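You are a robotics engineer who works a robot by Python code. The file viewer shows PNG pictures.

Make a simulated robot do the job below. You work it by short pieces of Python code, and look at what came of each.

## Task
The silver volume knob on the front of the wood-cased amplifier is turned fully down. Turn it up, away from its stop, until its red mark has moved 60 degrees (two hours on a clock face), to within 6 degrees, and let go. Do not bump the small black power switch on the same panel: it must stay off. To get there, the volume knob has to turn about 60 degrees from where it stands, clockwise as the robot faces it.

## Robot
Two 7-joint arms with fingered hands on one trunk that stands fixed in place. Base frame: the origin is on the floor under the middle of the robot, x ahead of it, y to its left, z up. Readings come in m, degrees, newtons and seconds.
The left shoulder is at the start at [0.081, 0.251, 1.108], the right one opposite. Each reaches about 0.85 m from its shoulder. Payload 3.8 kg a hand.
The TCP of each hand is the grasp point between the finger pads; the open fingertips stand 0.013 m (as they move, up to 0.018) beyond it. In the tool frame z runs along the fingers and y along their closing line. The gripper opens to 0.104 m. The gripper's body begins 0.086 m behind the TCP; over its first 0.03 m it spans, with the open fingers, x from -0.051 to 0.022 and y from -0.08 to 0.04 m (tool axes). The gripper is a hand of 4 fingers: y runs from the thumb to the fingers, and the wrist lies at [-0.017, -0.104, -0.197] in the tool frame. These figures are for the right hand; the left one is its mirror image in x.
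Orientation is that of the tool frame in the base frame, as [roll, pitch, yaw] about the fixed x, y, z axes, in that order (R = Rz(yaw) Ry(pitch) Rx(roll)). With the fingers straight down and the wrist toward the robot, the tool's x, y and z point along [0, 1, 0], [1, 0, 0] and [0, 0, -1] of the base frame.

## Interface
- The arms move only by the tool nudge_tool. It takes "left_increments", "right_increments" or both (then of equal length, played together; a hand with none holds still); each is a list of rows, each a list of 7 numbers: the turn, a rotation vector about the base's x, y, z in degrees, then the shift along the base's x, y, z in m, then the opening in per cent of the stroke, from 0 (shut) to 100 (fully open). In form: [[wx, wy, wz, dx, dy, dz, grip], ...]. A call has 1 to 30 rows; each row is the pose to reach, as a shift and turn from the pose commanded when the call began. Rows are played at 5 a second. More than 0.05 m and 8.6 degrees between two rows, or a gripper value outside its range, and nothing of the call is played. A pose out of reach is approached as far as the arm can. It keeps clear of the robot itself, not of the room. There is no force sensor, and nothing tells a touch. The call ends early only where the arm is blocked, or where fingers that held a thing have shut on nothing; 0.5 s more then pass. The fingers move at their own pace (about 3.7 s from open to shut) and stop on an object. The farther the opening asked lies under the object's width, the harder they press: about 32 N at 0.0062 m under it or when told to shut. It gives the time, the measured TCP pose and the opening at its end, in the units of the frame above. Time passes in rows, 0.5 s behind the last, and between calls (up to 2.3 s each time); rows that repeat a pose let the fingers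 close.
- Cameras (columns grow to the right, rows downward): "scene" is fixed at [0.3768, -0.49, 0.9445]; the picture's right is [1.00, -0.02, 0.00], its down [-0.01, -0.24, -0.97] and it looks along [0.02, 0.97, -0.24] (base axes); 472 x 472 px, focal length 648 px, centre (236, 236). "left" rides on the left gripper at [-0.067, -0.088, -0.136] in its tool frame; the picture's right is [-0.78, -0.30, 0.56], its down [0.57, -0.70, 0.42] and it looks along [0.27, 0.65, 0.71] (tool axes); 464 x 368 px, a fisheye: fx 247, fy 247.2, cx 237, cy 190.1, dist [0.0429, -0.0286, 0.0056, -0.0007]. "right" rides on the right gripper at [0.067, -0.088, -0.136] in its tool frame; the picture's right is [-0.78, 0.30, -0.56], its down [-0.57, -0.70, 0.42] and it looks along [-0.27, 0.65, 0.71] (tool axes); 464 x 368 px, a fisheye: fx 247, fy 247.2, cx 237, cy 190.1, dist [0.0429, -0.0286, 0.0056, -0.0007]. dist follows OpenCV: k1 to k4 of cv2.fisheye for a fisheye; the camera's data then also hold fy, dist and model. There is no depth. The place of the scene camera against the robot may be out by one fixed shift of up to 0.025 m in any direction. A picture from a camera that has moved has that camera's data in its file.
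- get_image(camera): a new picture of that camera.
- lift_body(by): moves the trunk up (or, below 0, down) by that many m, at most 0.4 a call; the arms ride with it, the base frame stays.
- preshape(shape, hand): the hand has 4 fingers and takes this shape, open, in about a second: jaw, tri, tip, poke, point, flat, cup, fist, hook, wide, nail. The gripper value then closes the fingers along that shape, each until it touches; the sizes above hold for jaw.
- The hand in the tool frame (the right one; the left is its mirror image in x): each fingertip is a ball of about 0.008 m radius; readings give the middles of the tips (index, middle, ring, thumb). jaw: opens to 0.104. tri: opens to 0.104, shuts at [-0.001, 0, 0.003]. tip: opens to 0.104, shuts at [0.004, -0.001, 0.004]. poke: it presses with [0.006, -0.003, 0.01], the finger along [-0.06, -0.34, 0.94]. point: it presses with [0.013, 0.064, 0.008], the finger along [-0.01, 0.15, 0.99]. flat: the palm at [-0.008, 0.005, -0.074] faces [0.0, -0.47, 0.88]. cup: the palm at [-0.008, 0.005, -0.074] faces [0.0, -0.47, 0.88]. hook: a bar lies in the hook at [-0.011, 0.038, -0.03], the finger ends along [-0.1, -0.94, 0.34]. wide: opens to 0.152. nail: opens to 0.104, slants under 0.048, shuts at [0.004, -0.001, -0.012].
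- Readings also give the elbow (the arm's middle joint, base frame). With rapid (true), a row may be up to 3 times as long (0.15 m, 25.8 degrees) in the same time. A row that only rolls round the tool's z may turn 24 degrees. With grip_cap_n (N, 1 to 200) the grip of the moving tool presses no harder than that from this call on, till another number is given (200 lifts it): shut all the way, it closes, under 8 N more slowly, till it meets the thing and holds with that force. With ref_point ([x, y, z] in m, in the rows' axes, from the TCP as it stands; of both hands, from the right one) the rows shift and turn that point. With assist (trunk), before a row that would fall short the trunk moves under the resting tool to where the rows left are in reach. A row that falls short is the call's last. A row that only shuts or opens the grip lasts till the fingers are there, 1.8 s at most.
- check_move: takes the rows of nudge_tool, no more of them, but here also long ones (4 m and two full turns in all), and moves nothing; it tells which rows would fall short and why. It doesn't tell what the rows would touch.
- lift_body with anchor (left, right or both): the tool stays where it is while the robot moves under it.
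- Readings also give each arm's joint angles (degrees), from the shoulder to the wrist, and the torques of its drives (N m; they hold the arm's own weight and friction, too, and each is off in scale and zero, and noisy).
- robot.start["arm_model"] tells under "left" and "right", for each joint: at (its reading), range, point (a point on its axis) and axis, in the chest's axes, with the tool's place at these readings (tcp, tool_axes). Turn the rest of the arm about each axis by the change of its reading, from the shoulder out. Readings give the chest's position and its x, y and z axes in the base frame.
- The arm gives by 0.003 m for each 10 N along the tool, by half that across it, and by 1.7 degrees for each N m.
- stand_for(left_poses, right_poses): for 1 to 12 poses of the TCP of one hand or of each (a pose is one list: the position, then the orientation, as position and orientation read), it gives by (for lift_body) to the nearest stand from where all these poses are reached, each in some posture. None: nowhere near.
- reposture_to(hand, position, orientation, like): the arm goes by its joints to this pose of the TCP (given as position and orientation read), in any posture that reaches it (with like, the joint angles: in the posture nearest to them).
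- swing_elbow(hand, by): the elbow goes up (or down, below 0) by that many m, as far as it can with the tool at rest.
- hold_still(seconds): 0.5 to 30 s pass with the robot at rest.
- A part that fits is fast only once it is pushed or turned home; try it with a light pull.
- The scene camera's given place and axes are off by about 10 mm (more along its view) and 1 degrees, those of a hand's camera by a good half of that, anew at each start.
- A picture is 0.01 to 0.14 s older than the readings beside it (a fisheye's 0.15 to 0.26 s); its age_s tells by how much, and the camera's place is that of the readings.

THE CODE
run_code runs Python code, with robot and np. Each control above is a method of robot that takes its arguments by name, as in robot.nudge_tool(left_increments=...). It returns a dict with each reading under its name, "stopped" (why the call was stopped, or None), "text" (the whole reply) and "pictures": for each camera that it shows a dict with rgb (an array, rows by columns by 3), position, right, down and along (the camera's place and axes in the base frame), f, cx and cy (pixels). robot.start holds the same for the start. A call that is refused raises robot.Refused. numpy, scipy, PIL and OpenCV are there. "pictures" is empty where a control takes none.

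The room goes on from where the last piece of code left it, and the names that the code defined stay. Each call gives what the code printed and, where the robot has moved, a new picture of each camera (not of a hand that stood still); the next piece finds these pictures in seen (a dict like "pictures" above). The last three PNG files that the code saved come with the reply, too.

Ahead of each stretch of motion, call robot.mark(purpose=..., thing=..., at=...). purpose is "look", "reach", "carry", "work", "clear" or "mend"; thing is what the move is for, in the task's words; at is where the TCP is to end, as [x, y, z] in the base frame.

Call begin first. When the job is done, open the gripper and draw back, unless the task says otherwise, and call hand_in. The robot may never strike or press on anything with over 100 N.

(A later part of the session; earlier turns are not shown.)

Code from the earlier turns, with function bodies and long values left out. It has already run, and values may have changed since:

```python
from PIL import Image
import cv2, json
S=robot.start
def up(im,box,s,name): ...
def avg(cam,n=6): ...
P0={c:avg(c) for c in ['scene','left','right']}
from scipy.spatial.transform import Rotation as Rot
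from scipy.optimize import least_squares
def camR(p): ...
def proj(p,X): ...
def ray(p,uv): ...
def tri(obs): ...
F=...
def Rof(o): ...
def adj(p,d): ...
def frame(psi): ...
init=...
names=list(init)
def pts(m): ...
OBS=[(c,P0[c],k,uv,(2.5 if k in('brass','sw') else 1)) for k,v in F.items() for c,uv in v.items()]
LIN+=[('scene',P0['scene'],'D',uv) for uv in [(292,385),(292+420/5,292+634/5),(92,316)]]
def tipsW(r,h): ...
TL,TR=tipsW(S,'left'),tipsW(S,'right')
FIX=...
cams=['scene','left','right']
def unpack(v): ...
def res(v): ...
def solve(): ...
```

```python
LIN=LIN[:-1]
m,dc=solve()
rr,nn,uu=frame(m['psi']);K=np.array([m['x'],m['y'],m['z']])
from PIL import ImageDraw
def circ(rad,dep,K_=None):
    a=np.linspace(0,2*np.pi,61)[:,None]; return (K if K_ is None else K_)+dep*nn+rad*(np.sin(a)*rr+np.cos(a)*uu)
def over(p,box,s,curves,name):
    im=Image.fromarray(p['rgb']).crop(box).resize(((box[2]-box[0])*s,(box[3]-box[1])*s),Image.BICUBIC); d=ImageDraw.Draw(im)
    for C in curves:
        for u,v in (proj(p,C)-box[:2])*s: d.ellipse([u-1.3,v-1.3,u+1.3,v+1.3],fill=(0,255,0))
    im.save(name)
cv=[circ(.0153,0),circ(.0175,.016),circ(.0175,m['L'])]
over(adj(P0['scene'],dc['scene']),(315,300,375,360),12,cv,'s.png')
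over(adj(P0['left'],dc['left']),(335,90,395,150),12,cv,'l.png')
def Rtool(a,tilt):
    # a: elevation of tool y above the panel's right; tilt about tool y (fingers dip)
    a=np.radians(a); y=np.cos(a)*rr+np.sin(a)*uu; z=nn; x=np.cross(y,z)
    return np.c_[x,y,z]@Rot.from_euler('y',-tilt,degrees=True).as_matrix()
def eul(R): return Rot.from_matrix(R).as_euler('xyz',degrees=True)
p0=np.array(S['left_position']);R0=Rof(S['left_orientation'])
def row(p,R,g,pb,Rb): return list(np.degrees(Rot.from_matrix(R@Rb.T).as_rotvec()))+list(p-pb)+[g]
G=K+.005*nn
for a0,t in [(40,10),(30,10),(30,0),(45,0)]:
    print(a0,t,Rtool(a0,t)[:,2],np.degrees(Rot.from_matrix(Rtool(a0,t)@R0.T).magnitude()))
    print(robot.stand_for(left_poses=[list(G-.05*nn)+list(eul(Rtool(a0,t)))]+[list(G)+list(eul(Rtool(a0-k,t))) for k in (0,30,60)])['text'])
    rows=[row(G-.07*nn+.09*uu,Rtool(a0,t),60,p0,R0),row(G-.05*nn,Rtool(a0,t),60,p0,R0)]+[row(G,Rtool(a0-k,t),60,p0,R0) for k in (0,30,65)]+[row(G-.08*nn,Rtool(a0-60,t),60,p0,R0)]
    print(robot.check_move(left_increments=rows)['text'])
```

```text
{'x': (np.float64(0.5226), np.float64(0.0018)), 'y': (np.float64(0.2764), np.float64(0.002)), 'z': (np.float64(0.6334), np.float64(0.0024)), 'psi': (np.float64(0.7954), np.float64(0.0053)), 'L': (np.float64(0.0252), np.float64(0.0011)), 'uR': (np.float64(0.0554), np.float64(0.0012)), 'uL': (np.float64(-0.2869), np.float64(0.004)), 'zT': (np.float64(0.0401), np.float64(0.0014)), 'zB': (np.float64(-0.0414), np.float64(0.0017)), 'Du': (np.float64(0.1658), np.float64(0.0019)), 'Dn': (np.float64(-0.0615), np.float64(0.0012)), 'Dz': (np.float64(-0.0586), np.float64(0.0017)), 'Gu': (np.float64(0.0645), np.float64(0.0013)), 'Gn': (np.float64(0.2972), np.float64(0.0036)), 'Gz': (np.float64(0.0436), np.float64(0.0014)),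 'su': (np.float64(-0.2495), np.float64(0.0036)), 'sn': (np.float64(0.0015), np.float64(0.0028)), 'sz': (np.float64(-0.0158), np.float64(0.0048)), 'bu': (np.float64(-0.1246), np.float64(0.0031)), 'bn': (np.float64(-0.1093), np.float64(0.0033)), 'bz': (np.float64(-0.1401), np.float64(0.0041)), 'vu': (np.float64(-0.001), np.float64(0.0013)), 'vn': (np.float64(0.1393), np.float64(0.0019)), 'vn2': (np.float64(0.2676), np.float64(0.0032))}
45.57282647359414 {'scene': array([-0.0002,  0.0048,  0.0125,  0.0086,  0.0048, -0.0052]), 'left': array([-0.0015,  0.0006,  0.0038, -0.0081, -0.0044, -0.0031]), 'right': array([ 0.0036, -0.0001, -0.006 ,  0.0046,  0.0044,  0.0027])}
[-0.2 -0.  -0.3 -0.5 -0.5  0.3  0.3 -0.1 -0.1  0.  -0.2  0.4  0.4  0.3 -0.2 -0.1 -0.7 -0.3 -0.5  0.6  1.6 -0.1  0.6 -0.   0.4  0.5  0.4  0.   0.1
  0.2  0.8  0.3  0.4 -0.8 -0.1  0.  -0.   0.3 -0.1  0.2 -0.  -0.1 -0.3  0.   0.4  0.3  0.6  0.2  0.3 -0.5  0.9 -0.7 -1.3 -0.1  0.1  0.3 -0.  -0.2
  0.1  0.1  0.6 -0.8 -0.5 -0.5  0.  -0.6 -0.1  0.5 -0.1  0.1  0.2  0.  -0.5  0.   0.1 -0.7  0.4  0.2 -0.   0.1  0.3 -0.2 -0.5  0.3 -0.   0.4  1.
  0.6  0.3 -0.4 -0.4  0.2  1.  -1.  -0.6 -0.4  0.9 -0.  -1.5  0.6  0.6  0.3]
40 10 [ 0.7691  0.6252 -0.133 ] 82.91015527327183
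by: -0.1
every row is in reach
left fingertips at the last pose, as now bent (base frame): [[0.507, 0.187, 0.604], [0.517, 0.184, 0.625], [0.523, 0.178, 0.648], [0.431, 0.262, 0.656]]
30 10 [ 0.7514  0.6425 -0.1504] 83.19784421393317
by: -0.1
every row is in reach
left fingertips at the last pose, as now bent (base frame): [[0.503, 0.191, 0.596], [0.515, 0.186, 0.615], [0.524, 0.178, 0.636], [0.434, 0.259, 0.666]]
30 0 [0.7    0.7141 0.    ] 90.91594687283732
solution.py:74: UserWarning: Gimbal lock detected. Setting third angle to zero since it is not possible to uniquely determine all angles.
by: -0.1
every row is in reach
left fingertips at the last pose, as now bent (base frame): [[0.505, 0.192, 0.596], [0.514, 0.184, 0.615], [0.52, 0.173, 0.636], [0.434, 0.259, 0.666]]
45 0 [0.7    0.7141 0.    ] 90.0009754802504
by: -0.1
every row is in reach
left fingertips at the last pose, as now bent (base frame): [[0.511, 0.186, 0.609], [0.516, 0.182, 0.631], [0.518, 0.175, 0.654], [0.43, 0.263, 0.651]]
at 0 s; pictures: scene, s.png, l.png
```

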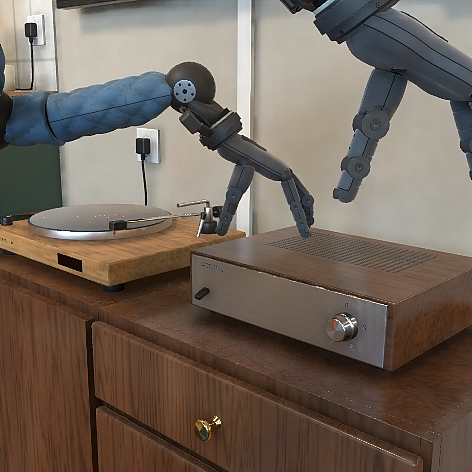

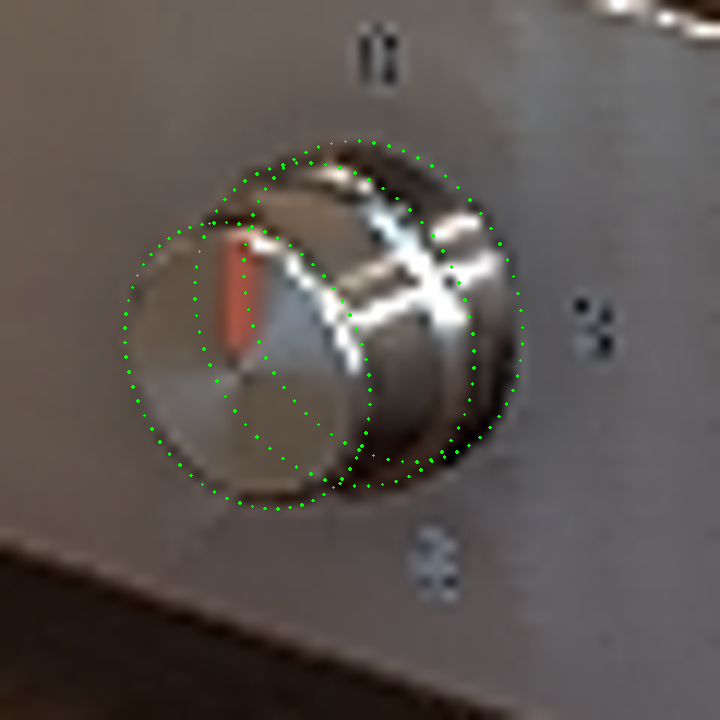

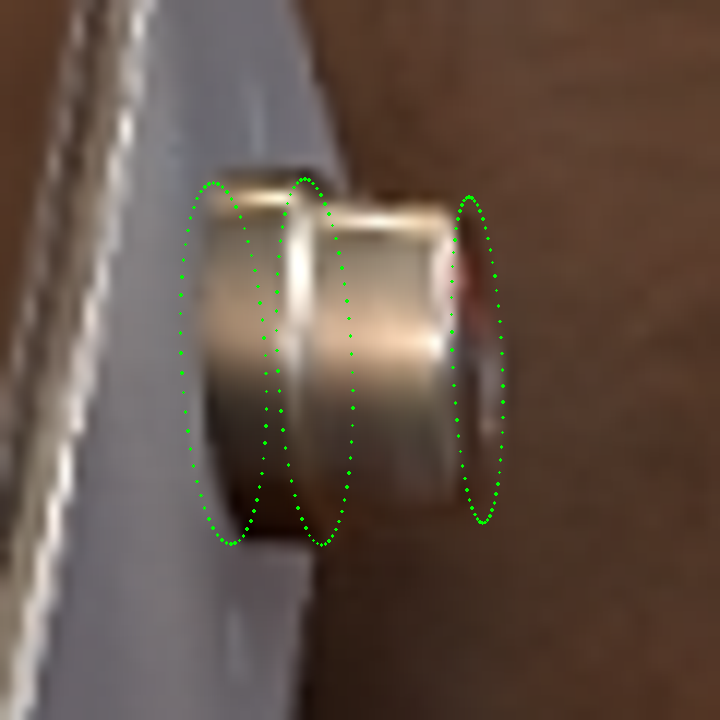

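```python
AM=S['arm_model']['left']
def fk(q,r=S):
    R=np.eye(3);t=np.zeros(3);js=[]
    for a,p,q0,qq in zip(AM['axis'],AM['point'],AM['at'],q):
        a=np.array(a);a/=np.linalg.norm(a);p=np.array(p);js.append(R@p+t)
        Ri=Rot.from_rotvec(a*np.radians(qq-q0)).as_matrix(); t=t+R@(p-Ri@p); R=R@Ri
    C=np.array(r['chest axes']).T;c=np.array(r['chest position'])
    return c+C@(R@np.array(AM['tcp'])+t),C@R@np.array(AM['tool_axes']).T,c+np.array(js)@C.T
print(fk(S['left_joint angles']))
def ik(p,R,q0):
    def f(q):
        a,b,_=fk(q); return np.r_[(a-p)*1000,np.degrees(Rot.from_matrix(b@R.T).as_rotvec())*3,(q-q0)*.02]
    rg=np.array(AM['range']);s=least_squares(f,q0,bounds=(rg[:,0],rg[:,1]));return s.x,np.abs(s.fun[:6]).max()
B=np.array([rr,nn,uu])
print('start in amp frame',B@(p0-K),(TL-K)@B.T)
def bez(Ps,t):
    Ps=[np.array(p) for p in Ps]
    while len(Ps)>1: Ps=[a+(b-a)*t for a,b in zip(Ps,Ps[1:])]
    return Ps[0]
def slerp(Ra,Rb,t): return Rot.from_rotvec(Rot.from_matrix(Rb@Ra.T).as_rotvec()*t).as_matrix()@Ra
def boxd(X,lo,hi): return np.linalg.norm(np.maximum(np.maximum(np.array(lo)-X,X-np.array(hi)),0),axis=1).min()
hull=np.array([[x,y,z] for x in np.linspace(-.025,.051,4) for y in np.linspace(-.069,.075,7) for z in np.linspace(-.129,.012,8)])
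cam=np.array([[-.067,-.088,-.136]])
A0,TI=35,8
Rg=Rtool(A0,TI); pre=K-.035*nn+.003*uu
ctrl=[p0,p0-.07*nn+.06*rr+.025*uu,K-.11*nn-.03*rr+.03*uu,pre]
q=np.array(S['left_joint angles']);path=[]
N=18
for i in range(1,N+1):
    s=i/N; s=.5-.5*np.cos(np.pi*s); path.append((bez(ctrl,s),slerp(R0,Rg,s)))
for p,R in path+[(G,Rtool(A0-k,TI)) for k in (0,20,40,60)]+[(G-.08*nn+.02*uu,Rtool(A0-60,TI))]:
    q,e=ik(p,R,q); X=(p+hull@R.T-K)@B.T; Xc=(p+cam@R.T-K)@B.T
    amp=([-.3,.025,-.06],[.065,.3,.044]);cab=([-1.2,-.082,-.6],[.166,.35,-.058]);sw=([-.26,-.005,-.03],[-.24,.03,0])
    print((B@(p-K)).round(3),q.round(0),round(e,1),'amp %.3f cab %.3f sw %.3f | cam %.3f %.3f'%(boxd(X,*amp),boxd(X,*cab),boxd(X,*sw),boxd(Xc,*cab),boxd(Xc,[-.14,-.115,-.155],[-.11,-.08,-.125])),'wrist',(B@(fk(q)[2][5]-K)).round(2),'elb',fk(q)[2][3].round(2))
```

```text
(array([0.4358, 0.4322, 0.7352]), array([[-0.0015,  0.9999,  0.0098],
       [ 1.    ,  0.0014,  0.0071],
       [ 0.0071,  0.0098, -0.9999]]), array([[0.0806, 0.1814, 1.1085],
       [0.0806, 0.2504, 1.1085],
       [0.0586, 0.3171, 1.0421],
       [0.0359, 0.4785, 0.8831],
       [0.1355, 0.4826, 0.8851],
       [0.3294, 0.4475, 0.9309],
       [0.363 , 0.4478, 0.8873]]))
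start in amp frame [-0.171   0.0584  0.0923] [[-0.1211  0.0914  0.0892]
 [-0.1356  0.1091  0.0882]
 [-0.1521  0.1256  0.0919]
 [-0.2143  0.017   0.0918]]
[-0.17   0.057  0.093] [ -8.  43.  14. 117.  40. -65.  10.] 0.0 amp 0.037 cab 0.138 sw 0.081 | cam 0.286 0.357 wrist [-0.26 -0.01  0.29] elb [0.04 0.48 0.88]
[-0.166  0.052  0.094] [ -8.  42.  14. 119.  37. -65.  11.] 0.0 amp 0.037 cab 0.137 sw 0.081 | cam 0.283 0.353 wrist [-0.25 -0.02  0.29] elb [0.04 0.47 0.88]
[-0.159  0.044  0.096] [ -9.  41.  13. 122.  32. -64.  12.] 0.0 amp 0.038 cab 0.136 sw 0.082 | cam 0.279 0.347 wrist [-0.25 -0.03  0.29] elb [0.03 0.47 0.87]
[-0.149  0.033  0.097] [-10.  38.  11. 125.  24. -63.  12.] 0.0 amp 0.039 cab 0.132 sw 0.084 | cam 0.271 0.338 wrist [-0.24 -0.06  0.28] elb [0.02 0.45 0.86]
[-0.137  0.019  0.096] [-12.  34.   7. 129.  15. -62.  13.] 0.0 amp 0.040 cab 0.126 sw 0.084 | cam 0.260 0.325 wrist [-0.22 -0.09  0.27] elb [0.01 0.44 0.85]
[-0.123  0.004  0.093] [-13.  29.   3. 131.   3. -59.  13.] 0.0 amp 0.041 cab 0.117 sw 0.085 | cam 0.248 0.308 wrist [-0.21 -0.12  0.26] elb [0.   0.41 0.84]
[-0.108 -0.013  0.087] [-14.  23.  -1. 131. -10. -54.  12.] 0.0 amp 0.043 cab 0.105 sw 0.087 | cam 0.233 0.288 wrist [-0.2  -0.15  0.24] elb [-0.01  0.38  0.83]
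[-0.091 -0.029  0.078] [-16.  17.  -5. 129. -24. -46.  12.] 0.0 amp 0.046 cab 0.090 sw 0.093 | cam 0.218 0.266 wrist [-0.18 -0.18  0.21] elb [-0.03  0.34  0.82]
[-0.074 -0.043  0.067] [-18.   9.  -7. 124. -40. -37.  15.] 0.0 amp 0.050 cab 0.074 sw 0.102 | cam 0.203 0.243 wrist [-0.17 -0.21  0.18] elb [-0.04  0.3   0.81]
[-0.058 -0.053  0.055] [-19.  -0.  -6. 118. -59. -24.  22.] 0.0 amp 0.054 cab 0.058 sw 0.113 | cam 0.188 0.220 wrist [-0.15 -0.23  0.14] elb [-0.05  0.25  0.81]
[-0.044 -0.06   0.043] [-17.   4. -13. 110. -87. -28.  48.] 0.0 amp 0.057 cab 0.043 sw 0.124 | cam 0.174 0.197 wrist [-0.14 -0.25  0.11] elb [-0.04  0.27  0.81]
[-0.031 -0.062  0.032] [ -13.    9.  -20.  102. -102.  -37.   62.] 0.0 amp 0.059 cab 0.029 sw 0.133 | cam 0.159 0.175 wrist [-0.13 -0.26  0.08] elb [-0.02  0.29  0.8 ]
[-0.021 -0.06   0.022] [  -9.   11.  -24.   94. -111.  -44.   70.] 0.0 amp 0.058 cab 0.019 sw 0.141 | cam 0.145 0.155 wrist [-0.12 -0.26  0.05] elb [0.01 0.3  0.8 ]
[-0.013 -0.055  0.015] [  -5.   12.  -28.   87. -117.  -49.   75.] 0.0 amp 0.055 cab 0.011 sw 0.147 | cam 0.131 0.136 wrist [-0.12 -0.25  0.02] elb [0.03 0.3  0.79]
[-0.007 -0.048  0.009] [  -2.   12.  -30.   80. -121.  -54.   79.] 0.0 amp 0.050 cab 0.005 sw 0.151 | cam 0.118 0.120 wrist [-0.11 -0.24  0.  ] elb [0.05 0.31 0.79]
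[-0.003 -0.041  0.006] [   1.   13.  -31.   75. -123.  -57.   81.] 0.0 amp 0.046 cab 0.002 sw 0.154 | cam 0.107 0.109 wrist [-0.11 -0.24 -0.01] elb [0.06 0.31 0.79]
[-0.001 -0.037  0.004] [   3.   13.  -32.   72. -125.  -59.   83.] 0.0 amp 0.042 cab 0.000 sw 0.155 | cam 0.100 0.102 wrist [-0.11 -0.23 -0.02] elb [0.07 0.31 0.79]
[-0.    -0.035  0.003] [   3.   13.  -32.   71. -126.  -59.   83.] 0.0 amp 0.041 cab 0.000 sw 0.156 | cam 0.097 0.099 wrist [-0.11 -0.23 -0.02] elb [0.07 0.31 0.79]
[-0.     0.005  0.   ] [   7.   14.  -31.   67. -125.  -58.   87.] 0.0 amp 0.001 cab 0.000 sw 0.153 | cam 0.057 0.078 wrist [-0.11 -0.19 -0.02] elb [0.1  0.32 0.79]
[-0.     0.005  0.   ] [   1.   13.  -23.   79. -119.  -38.   60.] 0.0 amp 0.001 cab 0.015 sw 0.163 | cam 0.057 0.072 wrist [-0.11 -0.19  0.02] elb [0.06 0.31 0.79]
[-0.     0.005  0.   ] [  -3.   -6.    0.   88. -126.  -10.   32.] 0.0 amp 0.001 cab 0.025 sw 0.169 | cam 0.060 0.091 wrist [-0.1  -0.19  0.05] elb [0.04 0.22 0.79]
[-0.     0.005  0.   ] [  -0.  -23.   16.   92. -164.    8.   38.] 4.6 amp 0.001 cab 0.002 sw 0.166 | cam 0.077 0.122 wrist [-0.08 -0.19  0.08] elb [0.06 0.13 0.81]
[-0.    -0.075  0.02 ] [ -14.  -23.    5.  101. -164.    3.   39.] 15.5 amp 0.081 cab 0.022 sw 0.179 | cam 0.155 0.174 wrist [-0.1  -0.26  0.09] elb [-0.01  0.13  0.82]
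at 0 s; pictures: none, as the robot has not moved
```

```python
A0,TI=40,8
Rg=Rtool(A0,TI); pre=K-.028*nn+.002*uu
robot.mark(purpose='reach',thing='silver volume knob',at=[float(v) for v in K+.004*nn])
r=robot.preshape(shape='tri',hand='left'); print(r['text'])
p0=np.array(r['left_position']);R0=Rof(r['left_orientation'])
ctrl=[p0,p0-.07*nn+.06*rr+.015*uu,K-.095*nn-.02*rr+.03*uu,pre]
rows=[];N=17
for i in range(1,N+1):
    s=.5-.5*np.cos(np.pi*i/N); rows.append(row(bez(ctrl,s),slerp(R0,Rg,s),100-45*i/N,p0,R0))
a=np.array(rows); print(np.linalg.norm(np.diff(a[:,:3],axis=0),axis=1).max(),np.linalg.norm(np.diff(a[:,3:6],axis=0),axis=1).max())
c=robot.check_move(left_increments=rows)['text'];print(c)
if 'every row is in reach' in c:
    r=robot.nudge_tool(left_increments=rows); print(r['text']); print(pre,eul(Rg))
```

```text
clock: 0.9
left_position: [0.4417, 0.4378, 0.7259]
left_orientation: [-179.9, 0.1, 90.2]
left_grip_width: 0.104
left_shape: tri
left_fingertips: [[-0.0115, 0.0587, 0.0031], [0.0113, 0.0608, 0.0041], [0.0297, -0.0078, -0.0476], [0.0008, -0.0599, 0.0005]]
left_joint angles: [-9.0, 43.7, 15.3, 119.5, 40.1, -66.2, 11.0]
left_joint torques: [4.31, 10.53, 3.86, 5.12, -0.09, 0.91, 0.05]
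left_elbow: [0.0385, 0.4812, 0.8831]
right_position: [0.5396, 0.0351, 0.8474]
right_orientation: [-179.9, 0.1, 89.9]
right_grip_width: 0.1037
right_shape: jaw
right_fingertips: [[0.0119, 0.0587, 0.0031], [-0.0109, 0.0599, 0.0034], [-0.0349, 0.0594, -0.0004], [0.0005, -0.0594, 0.0011]]
right_joint angles: [104.4, 9.5, -106.0, 101.8, -126.5, 78.1, -79.0]
right_joint torques: [15.37, -1.67, 8.41, -0.85, -0.61, 0.24, 0.26]
right_elbow: [0.4036, -0.2755, 1.128]
trunk travel left (down, up): [-0.261, 0.495]
chest position: [0.0716, 0.0081, 1.1113]
chest axes: [[0.9851, -0.0013, -0.1719], [0.0, 1.0, -0.0075], [0.172, 0.0074, 0.9851]]
7.792894233046873 0.025624020557523244
every row is in reach
left fingertips at the last pose, as now bent (base frame): [[0.542, 0.219, 0.666], [0.535, 0.232, 0.684], [0.451, 0.245, 0.66], [0.471, 0.288, 0.599]]
clock: 5.7
left_position: [0.5024, 0.2565, 0.6367]
left_orientation: [99.6, -49.6, 123.2]
left_grip_width: 0.0573
left_shape: tri
left_fingertips: [[-0.0108, 0.0366, 0.004], [0.0111, 0.0359, 0.0039], [0.03, -0.0065, -0.0537], [0.0001, -0.038, 0.0033]]
left_joint angles: [4.5, 13.7, -35.2, 70.0, -124.3, -64.5, 86.7]
left_joint torques: [4.7, 0.27, 0.42, 5.54, -0.73, -1.4, 0.14]
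left_elbow: [0.0756, 0.3102, 0.7884]
right_position: [0.54, 0.0347, 0.8476]
right_orientation: [-179.9, 0.1, 89.9]
right_grip_width: 0.1037
right_shape: jaw
right_fingertips: [[0.0119, 0.0587, 0.0031], [-0.0109, 0.0599, 0.0034], [-0.0349, 0.0594, -0.0004], [0.0005, -0.0594, 0.0011]]
right_joint angles: [104.5, 9.4, -105.9, 101.7, -126.4, 78.1, -79.1]
right_joint torques: [15.44, -1.28, 8.08, -0.48, -0.65, 0.22, 0.32]
right_elbow: [0.4015, -0.2765, 1.1277]
left joints allow a turn about the tool's z of: [40.0, -50.0]
trunk travel left (down, up): [-0.261, 0.495]
chest position: [0.0713, 0.0079, 1.1091]
chest axes: [[0.985, -0.0012, -0.1724], [0.0, 1.0, -0.0067], [0.1724, 0.0066, 0.985]]
[0.503  0.2564 0.6354] [ 99.4173 -49.34   123.2396]
at 6 s; pictures: scene, left
```

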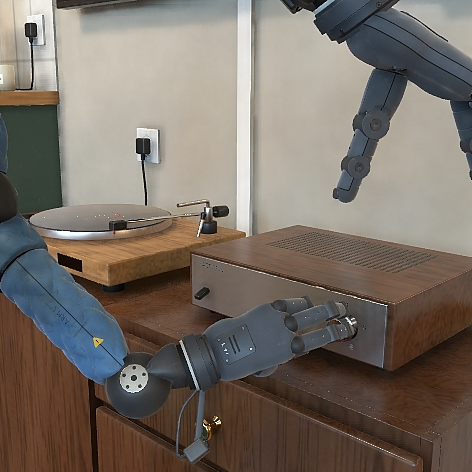

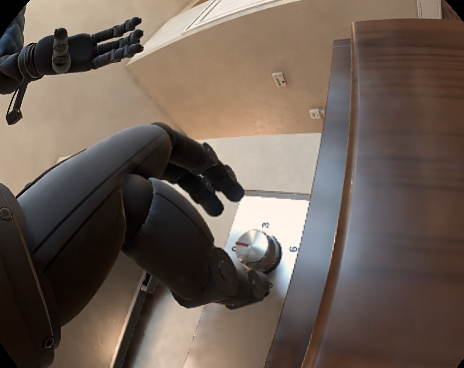

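```python
r1=r;P1={c:avg(c) for c in ['scene','left']}
cv=[circ(.0143,0),circ(.0177,.0145),circ(.0177,.0235)]
over(adj(P1['scene'],dc['scene']),(290,280,390,370),10,cv+[tipsW(r1,'left')],'s.png')
over(adj(P1['left'],dc['left']),(195,175,325,315),8,cv+[tipsW(r1,'left'),K+np.array([pts(m)[k] for k in 'AC'])@B],'l.png')
up(P1['left']['rgb'],(150,0,464,368),3,'l2.png')
pc,Rc=pre,Rg
G=K+.003*nn
rows=[row(G,Rtool(A0-k,TI),55,pc,Rc) for k in range(0,71,5)]+[row(G-.07*nn,Rtool(A0-62,TI),55,pc,Rc)]
print(robot.check_move(left_increments=rows)['text'])
```

```text
every row is in reach
left fingertips at the last pose, as now bent (base frame): [[0.499, 0.208, 0.612], [0.506, 0.205, 0.632], [0.446, 0.187, 0.673], [0.452, 0.254, 0.65]]
at 6 s; pictures: scene, s.png, l.png, l2.png
```

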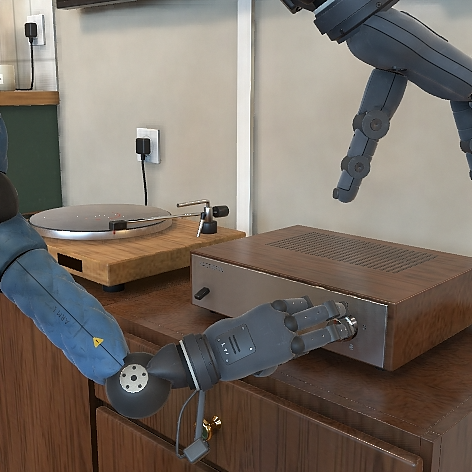

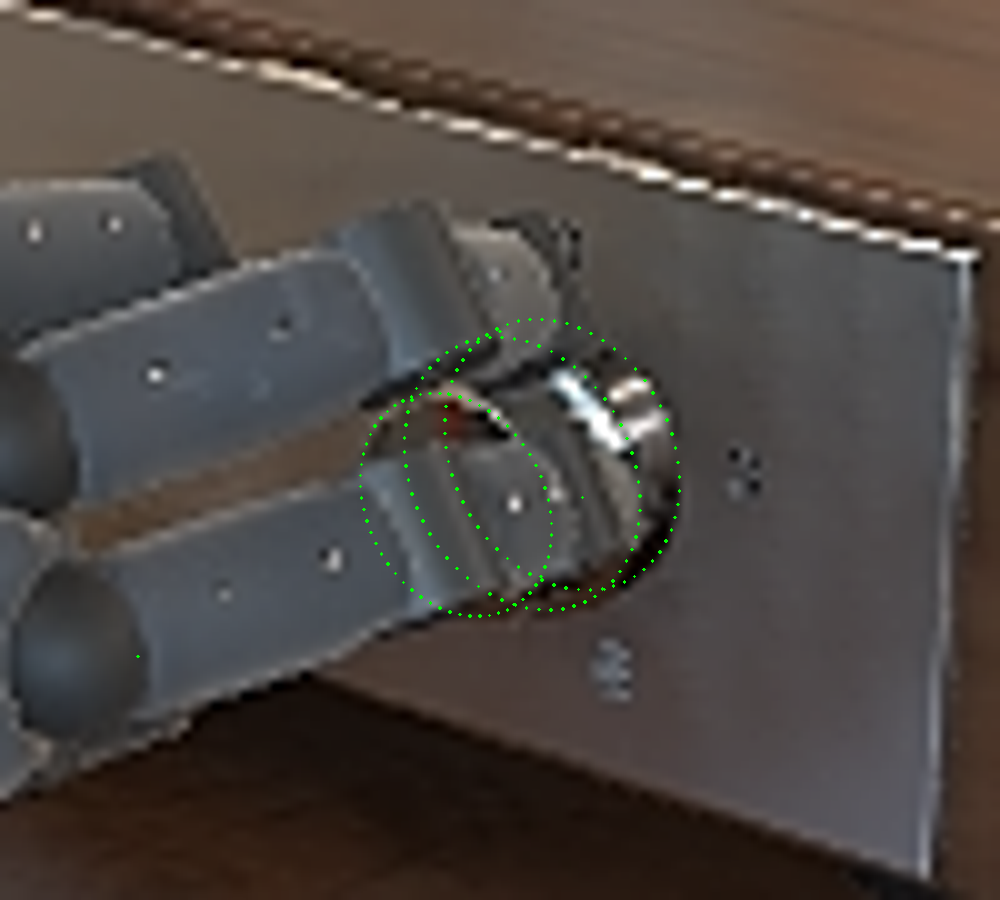

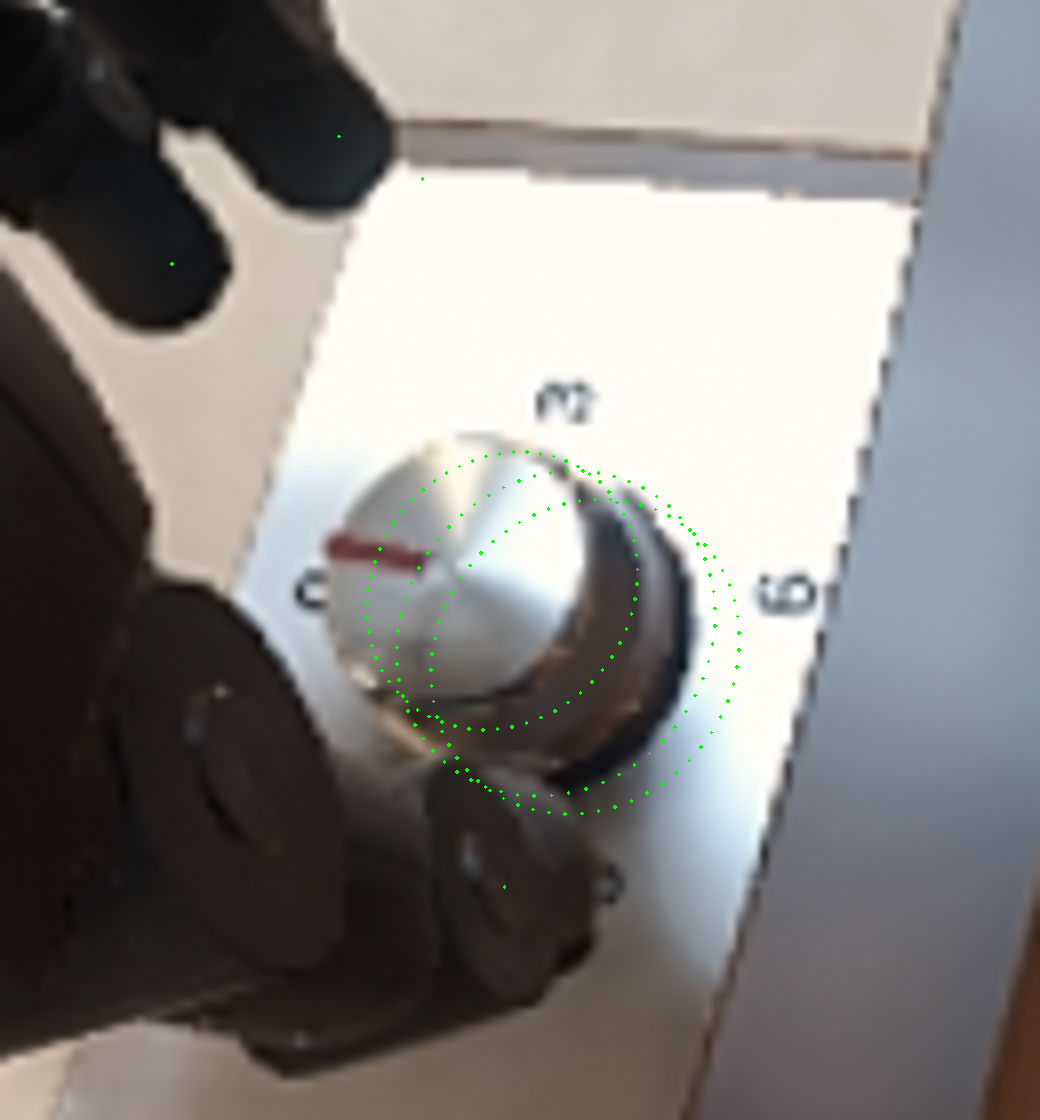

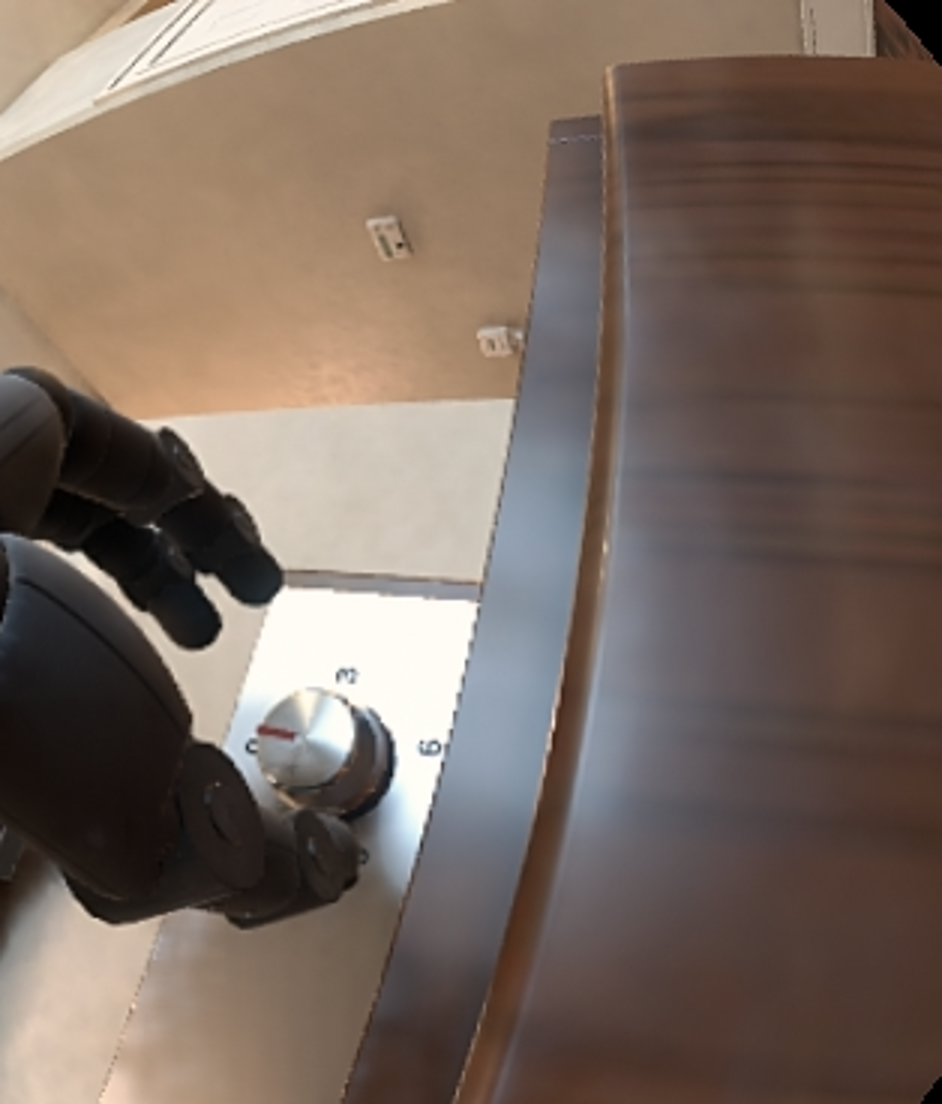

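```python
pl=P1['left']
OBS+=[('left',pl,'knob',(251.9,245.75),.6),('left',pl,'A',(244,195.5),1),('left',pl,'D',(333.7,40.3),1)]
LIN+=[('left',pl,'D',(150+x/3,y/3)) for x,y in [(515,400),(480,590),(445,750),(345,1100)]]
LIN+=[('left',pl,'A',(195+x/8,175+y/8)) for x,y in [(297,445),(66,1110)]]
T1=tipsW(r1,'left')
FIX+=[('left',pl,T1[0],(195+325/8,175+142/8),1.5),('left',pl,T1[1],(195+160/8,175+262/8),1.5)]
Kold=K.copy()
m,dc=solve()
rr,nn,uu=frame(m['psi']);K=np.array([m['x'],m['y'],m['z']]);B=np.array([rr,nn,uu]);print(K,B@(K-Kold))
cv=[circ(.0143,0),circ(.0177,.0145),circ(.0177,.0235)]
over(adj(pl,dc['left']),(195,175,325,315),7,cv+[T1],'l.png')
over(adj(pl,dc['left']),(30,0,160,90),7,[tipsW(r1,'right')],'l2.png')
def rect(p,dep=0,half=.03,n=480,c=None):
    g=(np.arange(n)+.5-n/2)/n*2*half;U,V=np.meshgrid(g,-g)
    X=(K if c is None else c)+dep*nn+U.reshape(-1,1)*rr+V.reshape(-1,1)*uu
    uv=(proj(p,X)-.5).reshape(n,n,2).astype(np.float32)
    return cv2.remap(p['rgb'],uv[...,0],uv[...,1],cv2.INTER_CUBIC),U,V
def markang(p):
    im,U,V=rect(p);f=im.astype(float);w=(f[...,0]-f[...,1])/(f[...,0]+f[...,1]+20)
    w=w*(np.hypot(U,V)<.018);w=np.clip(w-.6*w.max(),0,None)
    c=np.array([(w*U).sum(),(w*V).sum()])/w.sum();D=np.c_[U.ravel(),V.ravel()]-c
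    e=np.linalg.eigh((D*w.reshape(-1,1)).T@D)[1][:,1];e*=np.sign(e@c)
    return im,dict(axis=np.degrees(np.arctan2(*e)),centroid=np.degrees(np.arctan2(*c)),c=c)
a,ma=markang(adj(P0['scene'],dc['scene']));b,mb=markang(adj(pl,dc['left']));print(ma,mb)
Image.fromarray(np.hstack([a,b])).save('m.png')
```

```text
{'x': (np.float64(0.5202), np.float64(0.0009)), 'y': (np.float64(0.2733), np.float64(0.0008)), 'z': (np.float64(0.635), np.float64(0.0008)), 'psi': (np.float64(0.7879), np.float64(0.0029)), 'L': (np.float64(0.0253), np.float64(0.0008)), 'uR': (np.float64(0.0554), np.float64(0.0009)), 'uL': (np.float64(-0.2865), np.float64(0.0028)), 'zT': (np.float64(0.0394), np.float64(0.0007)), 'zB': (np.float64(-0.0414), np.float64(0.0013)), 'Du': (np.float64(0.1659), np.float64(0.0013)), 'Dn': (np.float64(-0.0618), np.float64(0.0009)), 'Dz': (np.float64(-0.0567), np.float64(0.0007)), 'Gu': (np.float64(0.0642), np.float64(0.0012)), 'Gn': (np.float64(0.297), np.float64(0.0028)), 'Gz': (np.float64(0.0432), np.float64(0.001)), 'su': (np.float64(-0.25), np.float64(0.0028)), 'sn': (np.float64(0.0017), np.float64(0.0027)), 'sz': (np.float64(-0.016), np.float64(0.0047)), 'bu': (np.float64(-0.1246), np.float64(0.0029)), 'bn': (np.float64(-0.1087), np.float64(0.0031)), 'bz': (np.float64(-0.1392), np.float64(0.0038)), 'vu': (np.float64(-0.0019), np.float64(0.0012)), 'vn': (np.float64(0.1392), np.float64(0.0015)), 'vn2': (np.float64(0.2665), np.float64(0.0023))}
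45.14578074120243 {'scene': array([-0.0013,  0.0044,  0.0156,  0.0087,  0.0054, -0.0022]), 'left': array([-0.001 ,  0.0013,  0.0011, -0.0028,  0.0007,  0.0009]), 'right': array([ 0.0052,  0.0023, -0.0077,  0.0014,  0.0059,  0.0037])}
[-0.3  0.4 -0.3 -0.3 -0.5  0.5 -0.1 -0.  -0.2 -0.4 -0.3  0.3  0.5  0.7 -0.2 -0.2 -0.8 -0.5 -0.6 -0.3  1.9  0.2  0.4 -0.   0.3  0.3  0.1  0.   0.
  0.1  0.9  0.1  0.9 -1.  -0.2  0.2  0.   0.3 -0.   0.4 -0.3 -0.2 -0.4 -0.2  0.8  0.3  0.5  0.2  0.7 -0.8  0.9 -0.6 -1.4  0.  -0.   0.4  0.1  0.
 -0.3 -0.  -0.1  0.5  0.  -0.1  0.1  0.1  0.6 -1.1 -0.7 -0.8 -0.3 -0.5  0.1  0.8  0.1  0.4 -0.1 -0.1  0.7  0.7  0.3 -0.9 -0.3 -0.1 -0.2  0.   0.3
 -0.6  0.9  0.1 -0.6  0.4 -0.1  0.  -1.  -0.1 -0.1 -0.2  0.   0.4 -0.1  0.4  1.3  0.6  0.4 -0.2 -0.2  0.3  0.3 -0.4  0.1  0.1  1.3  0.6 -1.9  0.2
  0.7  0.5]
[0.5202 0.2733 0.635 ] [ 0.0004 -0.0039  0.0016]
{'axis': np.float64(-39.491029607128645), 'centroid': np.float64(11.768161683278723), 'c': array([0.0014, 0.0066])} {'axis': np.float64(-0.5181846648666316), 'centroid': np.float64(-2.0895657145237556), 'c': array([-0.0004,  0.0097])}
at 6 s; pictures: l.png, l2.png, m.png
```

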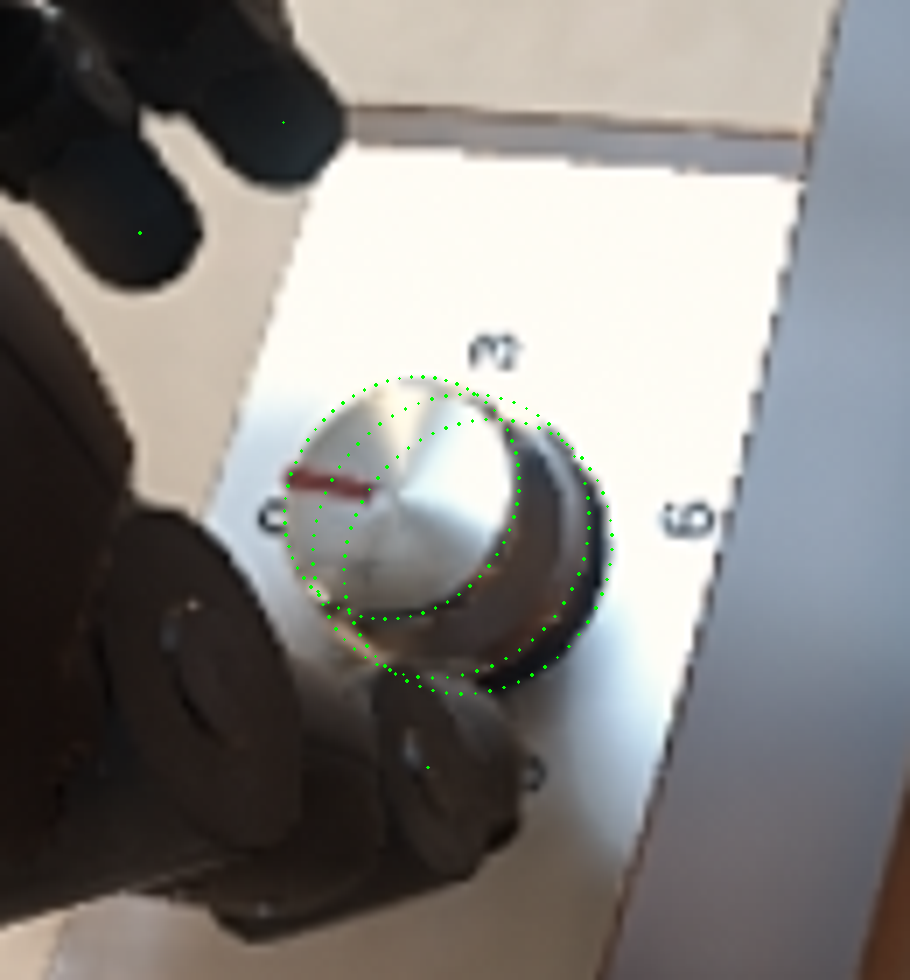

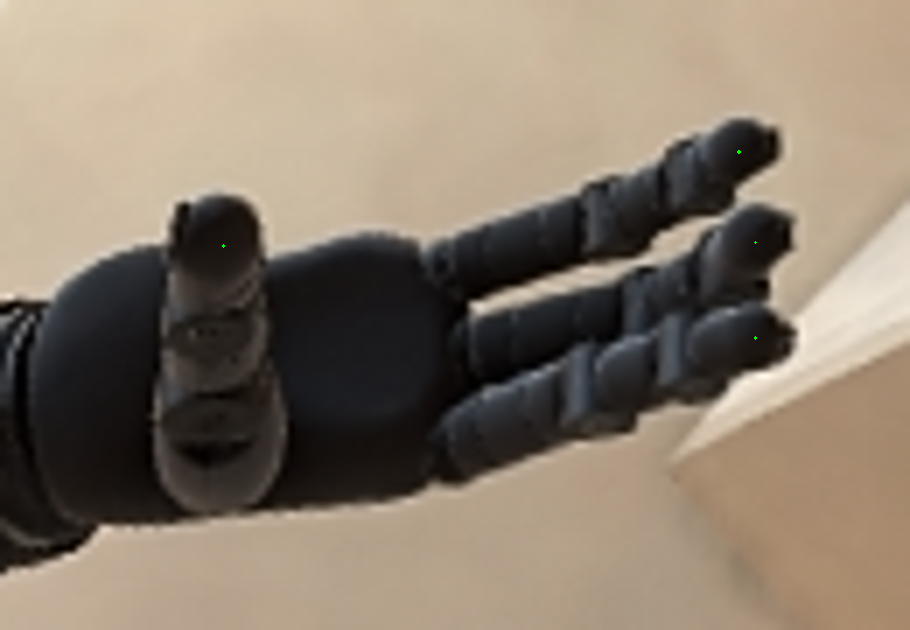

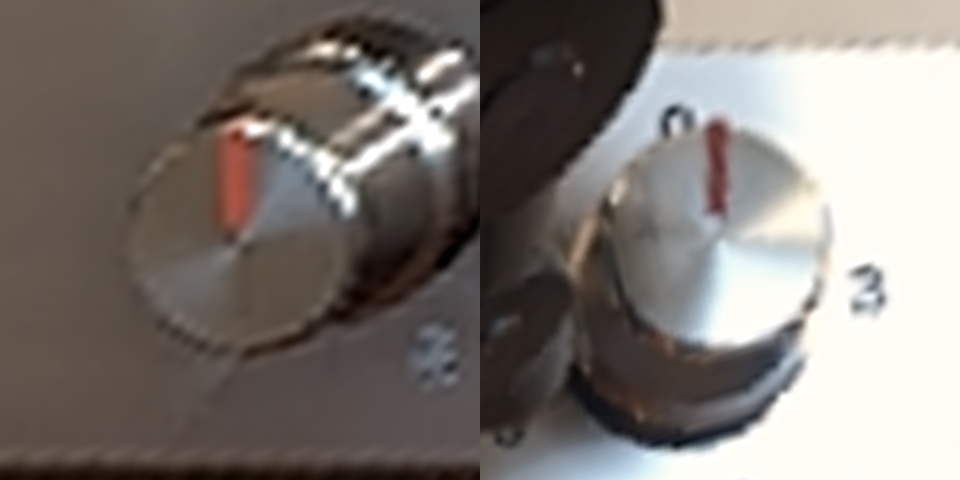

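```python
Rg2=Rtool(A0,TI); off=np.array([.0004,.0005,.004]); Cg=K+.0075*nn
def gp(k): R=Rtool(A0-k,TI); return Cg-R@off,R
print(robot.check_move(left_increments=[row(pc,Rc@Rot.from_euler('z',k,degrees=True).as_matrix(),55,pc,Rc) for k in range(5,80,5)])['text'])
print(robot.check_move(left_increments=[row(pc,Rc@Rot.from_euler('z',-k,degrees=True).as_matrix(),55,pc,Rc) for k in range(5,80,5)])['text'])
print(robot.check_move(left_increments=[row(*gp(k),55,pc,Rc) for k in range(0,120,4)])['text'])
def ik2(p,R,q0,ey=None):
    def f(q):
        a,b,j=fk(q,r1); return np.r_[(a-p)*1000,np.degrees(Rot.from_matrix(b@R.T).as_rotvec())*3,(q-q0)*.01,0 if ey is None else (j[3][1]-ey)*300]
    rg=np.array(AM['range']);s=least_squares(f,q0,bounds=(rg[:,0],rg[:,1]));return s.x,np.abs(s.fun[:6]).max()
for ey in [None,.31,.36,.40]:
    q=np.array(r1['left_joint angles']);print(ey)
    for k in range(0,66,5):
        q,e=ik2(*gp(k),q,ey)
        if k%10==0:print('  ',k,q.round(0),round(e,1),fk(q,r1)[2][3].round(3))
```

```text
every row is in reach
left fingertips at the last pose, as now bent (base frame): [[0.519, 0.237, 0.608], [0.528, 0.23, 0.626], [0.472, 0.214, 0.672], [0.487, 0.283, 0.659]]
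left hand would fall short: row 12, 13, 14, 15 (row 12: the arm is stretched; short by 0.001 m and 5.0 degrees; the last pose is in reach with the trunk moved by -0.1 m; with assist the robot looks for a place from which the rows are in reach)
left fingertips at the last pose, as now bent (base frame): [[0.505, 0.266, 0.675], [0.492, 0.279, 0.665], [0.445, 0.237, 0.624], [0.513, 0.243, 0.603]]
every row is in reach
left fingertips at the last pose, as now bent (base frame): [[0.523, 0.277, 0.599], [0.539, 0.265, 0.605], [0.512, 0.215, 0.654], [0.518, 0.284, 0.675]]
None
   0 [   9.   15.  -35.   65. -124.  -63.   91.] 0.0 [0.101 0.317 0.79 ]
   10 [   6.   16.  -32.   72. -121.  -54.   79.] 0.0 [0.086 0.325 0.792]
   20 [   3.   16.  -28.   78. -117.  -45.   65.] 0.0 [0.071 0.325 0.792]
   30 [   0.   13.  -23.   84. -112.  -35.   49.] 0.0 [0.057 0.314 0.79 ]
   40 [  -2.    8.  -15.   88. -105.  -25.   28.] 0.0 [0.043 0.286 0.787]
   50 [ -3.   1.  -9.  91. -87. -18.  -4.] 0.0 [0.037 0.253 0.786]
   60 [ -2.   5. -15.  94. -64. -27. -29.] 0.0 [0.047 0.272 0.785]
0.31
   0 [   8.   13.  -31.   65. -127.  -62.   93.] 0.0 [0.097 0.31  0.789]
   10 [   4.   13.  -26.   72. -128.  -51.   82.] 0.0 [0.077 0.31  0.788]
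   20 [   1.   13.  -23.   78. -123.  -41.   68.] 0.0 [0.063 0.31  0.789]
   30 [  -0.   13.  -22.   84. -113.  -34.   50.] 0.0 [0.055 0.31  0.789]
   40 [ -1.  13. -21.  88. -97. -30.  26.] 0.0 [0.052 0.31  0.79 ]
   50 [ -0.  13. -22.  91. -79. -31.   0.] 0.0 [0.054 0.31  0.789]
   60 [  1.  13. -23.  94. -63. -35. -22.] 0.0 [0.061 0.31  0.789]
0.36
   0 [ 20.  24. -63.  65. -98. -78.  86.] 0.0 [0.151 0.36  0.81 ]
   10 [  13.   24.  -49.   72. -104.  -64.   74.] 0.0 [0.117 0.36  0.804]
   20 [   9.   23.  -42.   78. -103.  -54.   61.] 0.0 [0.098 0.36  0.802]
   30 [  6.  23. -38.  84. -96. -47.  45.] 0.0 [0.087 0.36  0.802]
   40 [  5.  23. -37.  88. -85. -43.  26.] 0.0 [0.083 0.36  0.802]
   50 [  6.  23. -36.  91. -71. -43.   6.] 0.0 [0.085 0.36  0.802]
   60 [  7.  23. -37.  94. -59. -46. -12.] 0.0 [0.093 0.36  0.802]
0.4
   0 [ 34.  29. -90.  67. -78. -90.  86.] 2.2 [0.203 0.379 0.836]
   10 [ 34.  31. -90.  72. -75. -86.  74.] 0.6 [0.203 0.393 0.843]
   20 [  46.   33. -108.   78.  -59.  -90.   67.] 0.0 [0.244 0.4   0.871]
   30 [  55.   32. -119.   84.  -47.  -92.   60.] 0.0 [0.274 0.4   0.895]
   40 [  60.   32. -124.   88.  -39.  -90.   52.] 0.0 [0.291 0.4   0.912]
   50 [  63.   32. -126.   91.  -31.  -88.   43.] 0.0 [0.302 0.4   0.924]
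   60 [  65.   32. -125.   94.  -24.  -86.   33.] 0.0 [0.308 0.4   0.932]
at 6 s; pictures: scene
```

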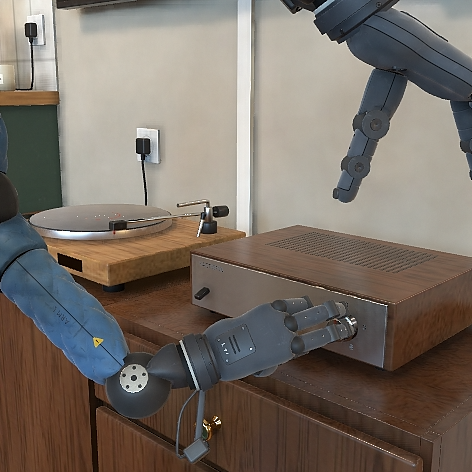

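```python
pb=np.array(r1['left_position']);Rb=Rof(r1['left_orientation'])
pg,Rgg=gp(0)
rows=[]
for i in range(1,6):
    s=.5-.5*np.cos(np.pi*i/5); rows.append(row(pb+(pg-pb)*s,slerp(Rb,Rgg,s),55-13*i/5,pb,Rb))
rows.append(row(pg,Rgg,0,pb,Rb))
robot.mark(purpose='reach',thing='silver volume knob',at=[float(v) for v in pg])
r2=robot.nudge_tool(left_increments=rows,grip_cap_n=16);print(r2['text'],pg,eul(Rgg))
T2=(tipsW(r2,'left')-K)@B.T;print(T2,np.hypot(T2[:,0],T2[:,2]))
def markang(p):
    im,U,V=rect(p);f=im.astype(float);w=(f[...,0]-2*f[...,1]+f[...,2])
    w=w*(np.hypot(U,V)<.017);w=np.clip(w-.5*w.max(),0,None)
    c=np.array([(w*U).sum(),(w*V).sum()])/w.sum();D=np.c_[U.ravel(),V.ravel()]-c
    e=np.linalg.eigh((D*w.reshape(-1,1)).T@D)[1][:,1];e*=np.sign(e@c)
    return im,dict(axis=np.degrees(np.arctan2(*e)),centroid=np.degrees(np.arctan2(*c)),c=c)
P2=avg('left')
a,ma=markang(adj(P0['scene'],dc['scene']));b,mb=markang(adj(pl,dc['left']));c,mc=markang(adj(P2,dc['left']));print(ma,mb,mc,sep='\n')
Image.fromarray(np.hstack([b,c])).save('m.png')
over(adj(P2,dc['left']),(180,165,320,305),7,cv+[tipsW(r2,'left')],'l.png')
```

```text
clock: 8.7
left_position: [0.5238, 0.2752, 0.635]
left_orientation: [99.2, -49.4, 123.0]
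left_grip_width: 0.0236
left_shape: tri
left_fingertips: [[-0.0081, 0.0196, 0.0038], [0.0109, 0.0202, 0.0045], [0.0296, -0.0075, -0.0587], [-0.0001, -0.0197, 0.0022]]
left_joint angles: [7.7, 15.1, -35.1, 66.4, -123.7, -63.9, 90.0]
left_joint torques: [4.66, 1.17, 0.98, 4.39, -0.32, -1.41, 0.16]
left_elbow: [0.0985, 0.3206, 0.79]
right_position: [0.54, 0.0347, 0.8476]
right_orientation: [-179.9, 0.1, 89.9]
right_grip_width: 0.1037
right_shape: jaw
right_fingertips: [[0.0119, 0.0587, 0.0031], [-0.0109, 0.0599, 0.0034], [-0.0349, 0.0594, -0.0004], [0.0005, -0.0594, 0.0011]]
right_joint angles: [104.5, 9.4, -105.9, 101.7, -126.4, 78.1, -79.0]
right_joint torques: [15.0, -1.88, 8.09, -0.81, -0.57, 0.21, 0.27]
right_elbow: [0.4015, -0.2765, 1.1277]
left joints allow a turn about the tool's z of: [40.0, -40.0]
trunk travel left (down, up): [-0.261, 0.495]
chest position: [0.0714, 0.0078, 1.1091]
chest axes: [[0.985, -0.0011, -0.1725], [0.0, 1.0, -0.0066], [0.1725, 0.0065, 0.985]] [0.5223 0.2761 0.6348] [ 99.4173 -49.34   122.8126]
[[ 0.0218  0.0065  0.0061]
 [ 0.0102  0.0098  0.0208]
 [-0.0286 -0.0502  0.0238]
 [-0.0136  0.0061 -0.0129]] [0.0226 0.0232 0.0372 0.0188]
{'axis': np.float64(-0.9301886457414162), 'centroid': np.float64(-3.28166734077706), 'c': array([-0.0004,  0.0077])}
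{'axis': np.float64(0.08462671932259248), 'centroid': np.float64(-2.025255662721345), 'c': array([-0.0003,  0.0091])}
{'axis': np.float64(-0.8114047925265704), 'centroid': np.float64(-9.26046498630373), 'c': array([-0.001 ,  0.0062])}
at 9 s; pictures: scene, left, m.png, l.png
```

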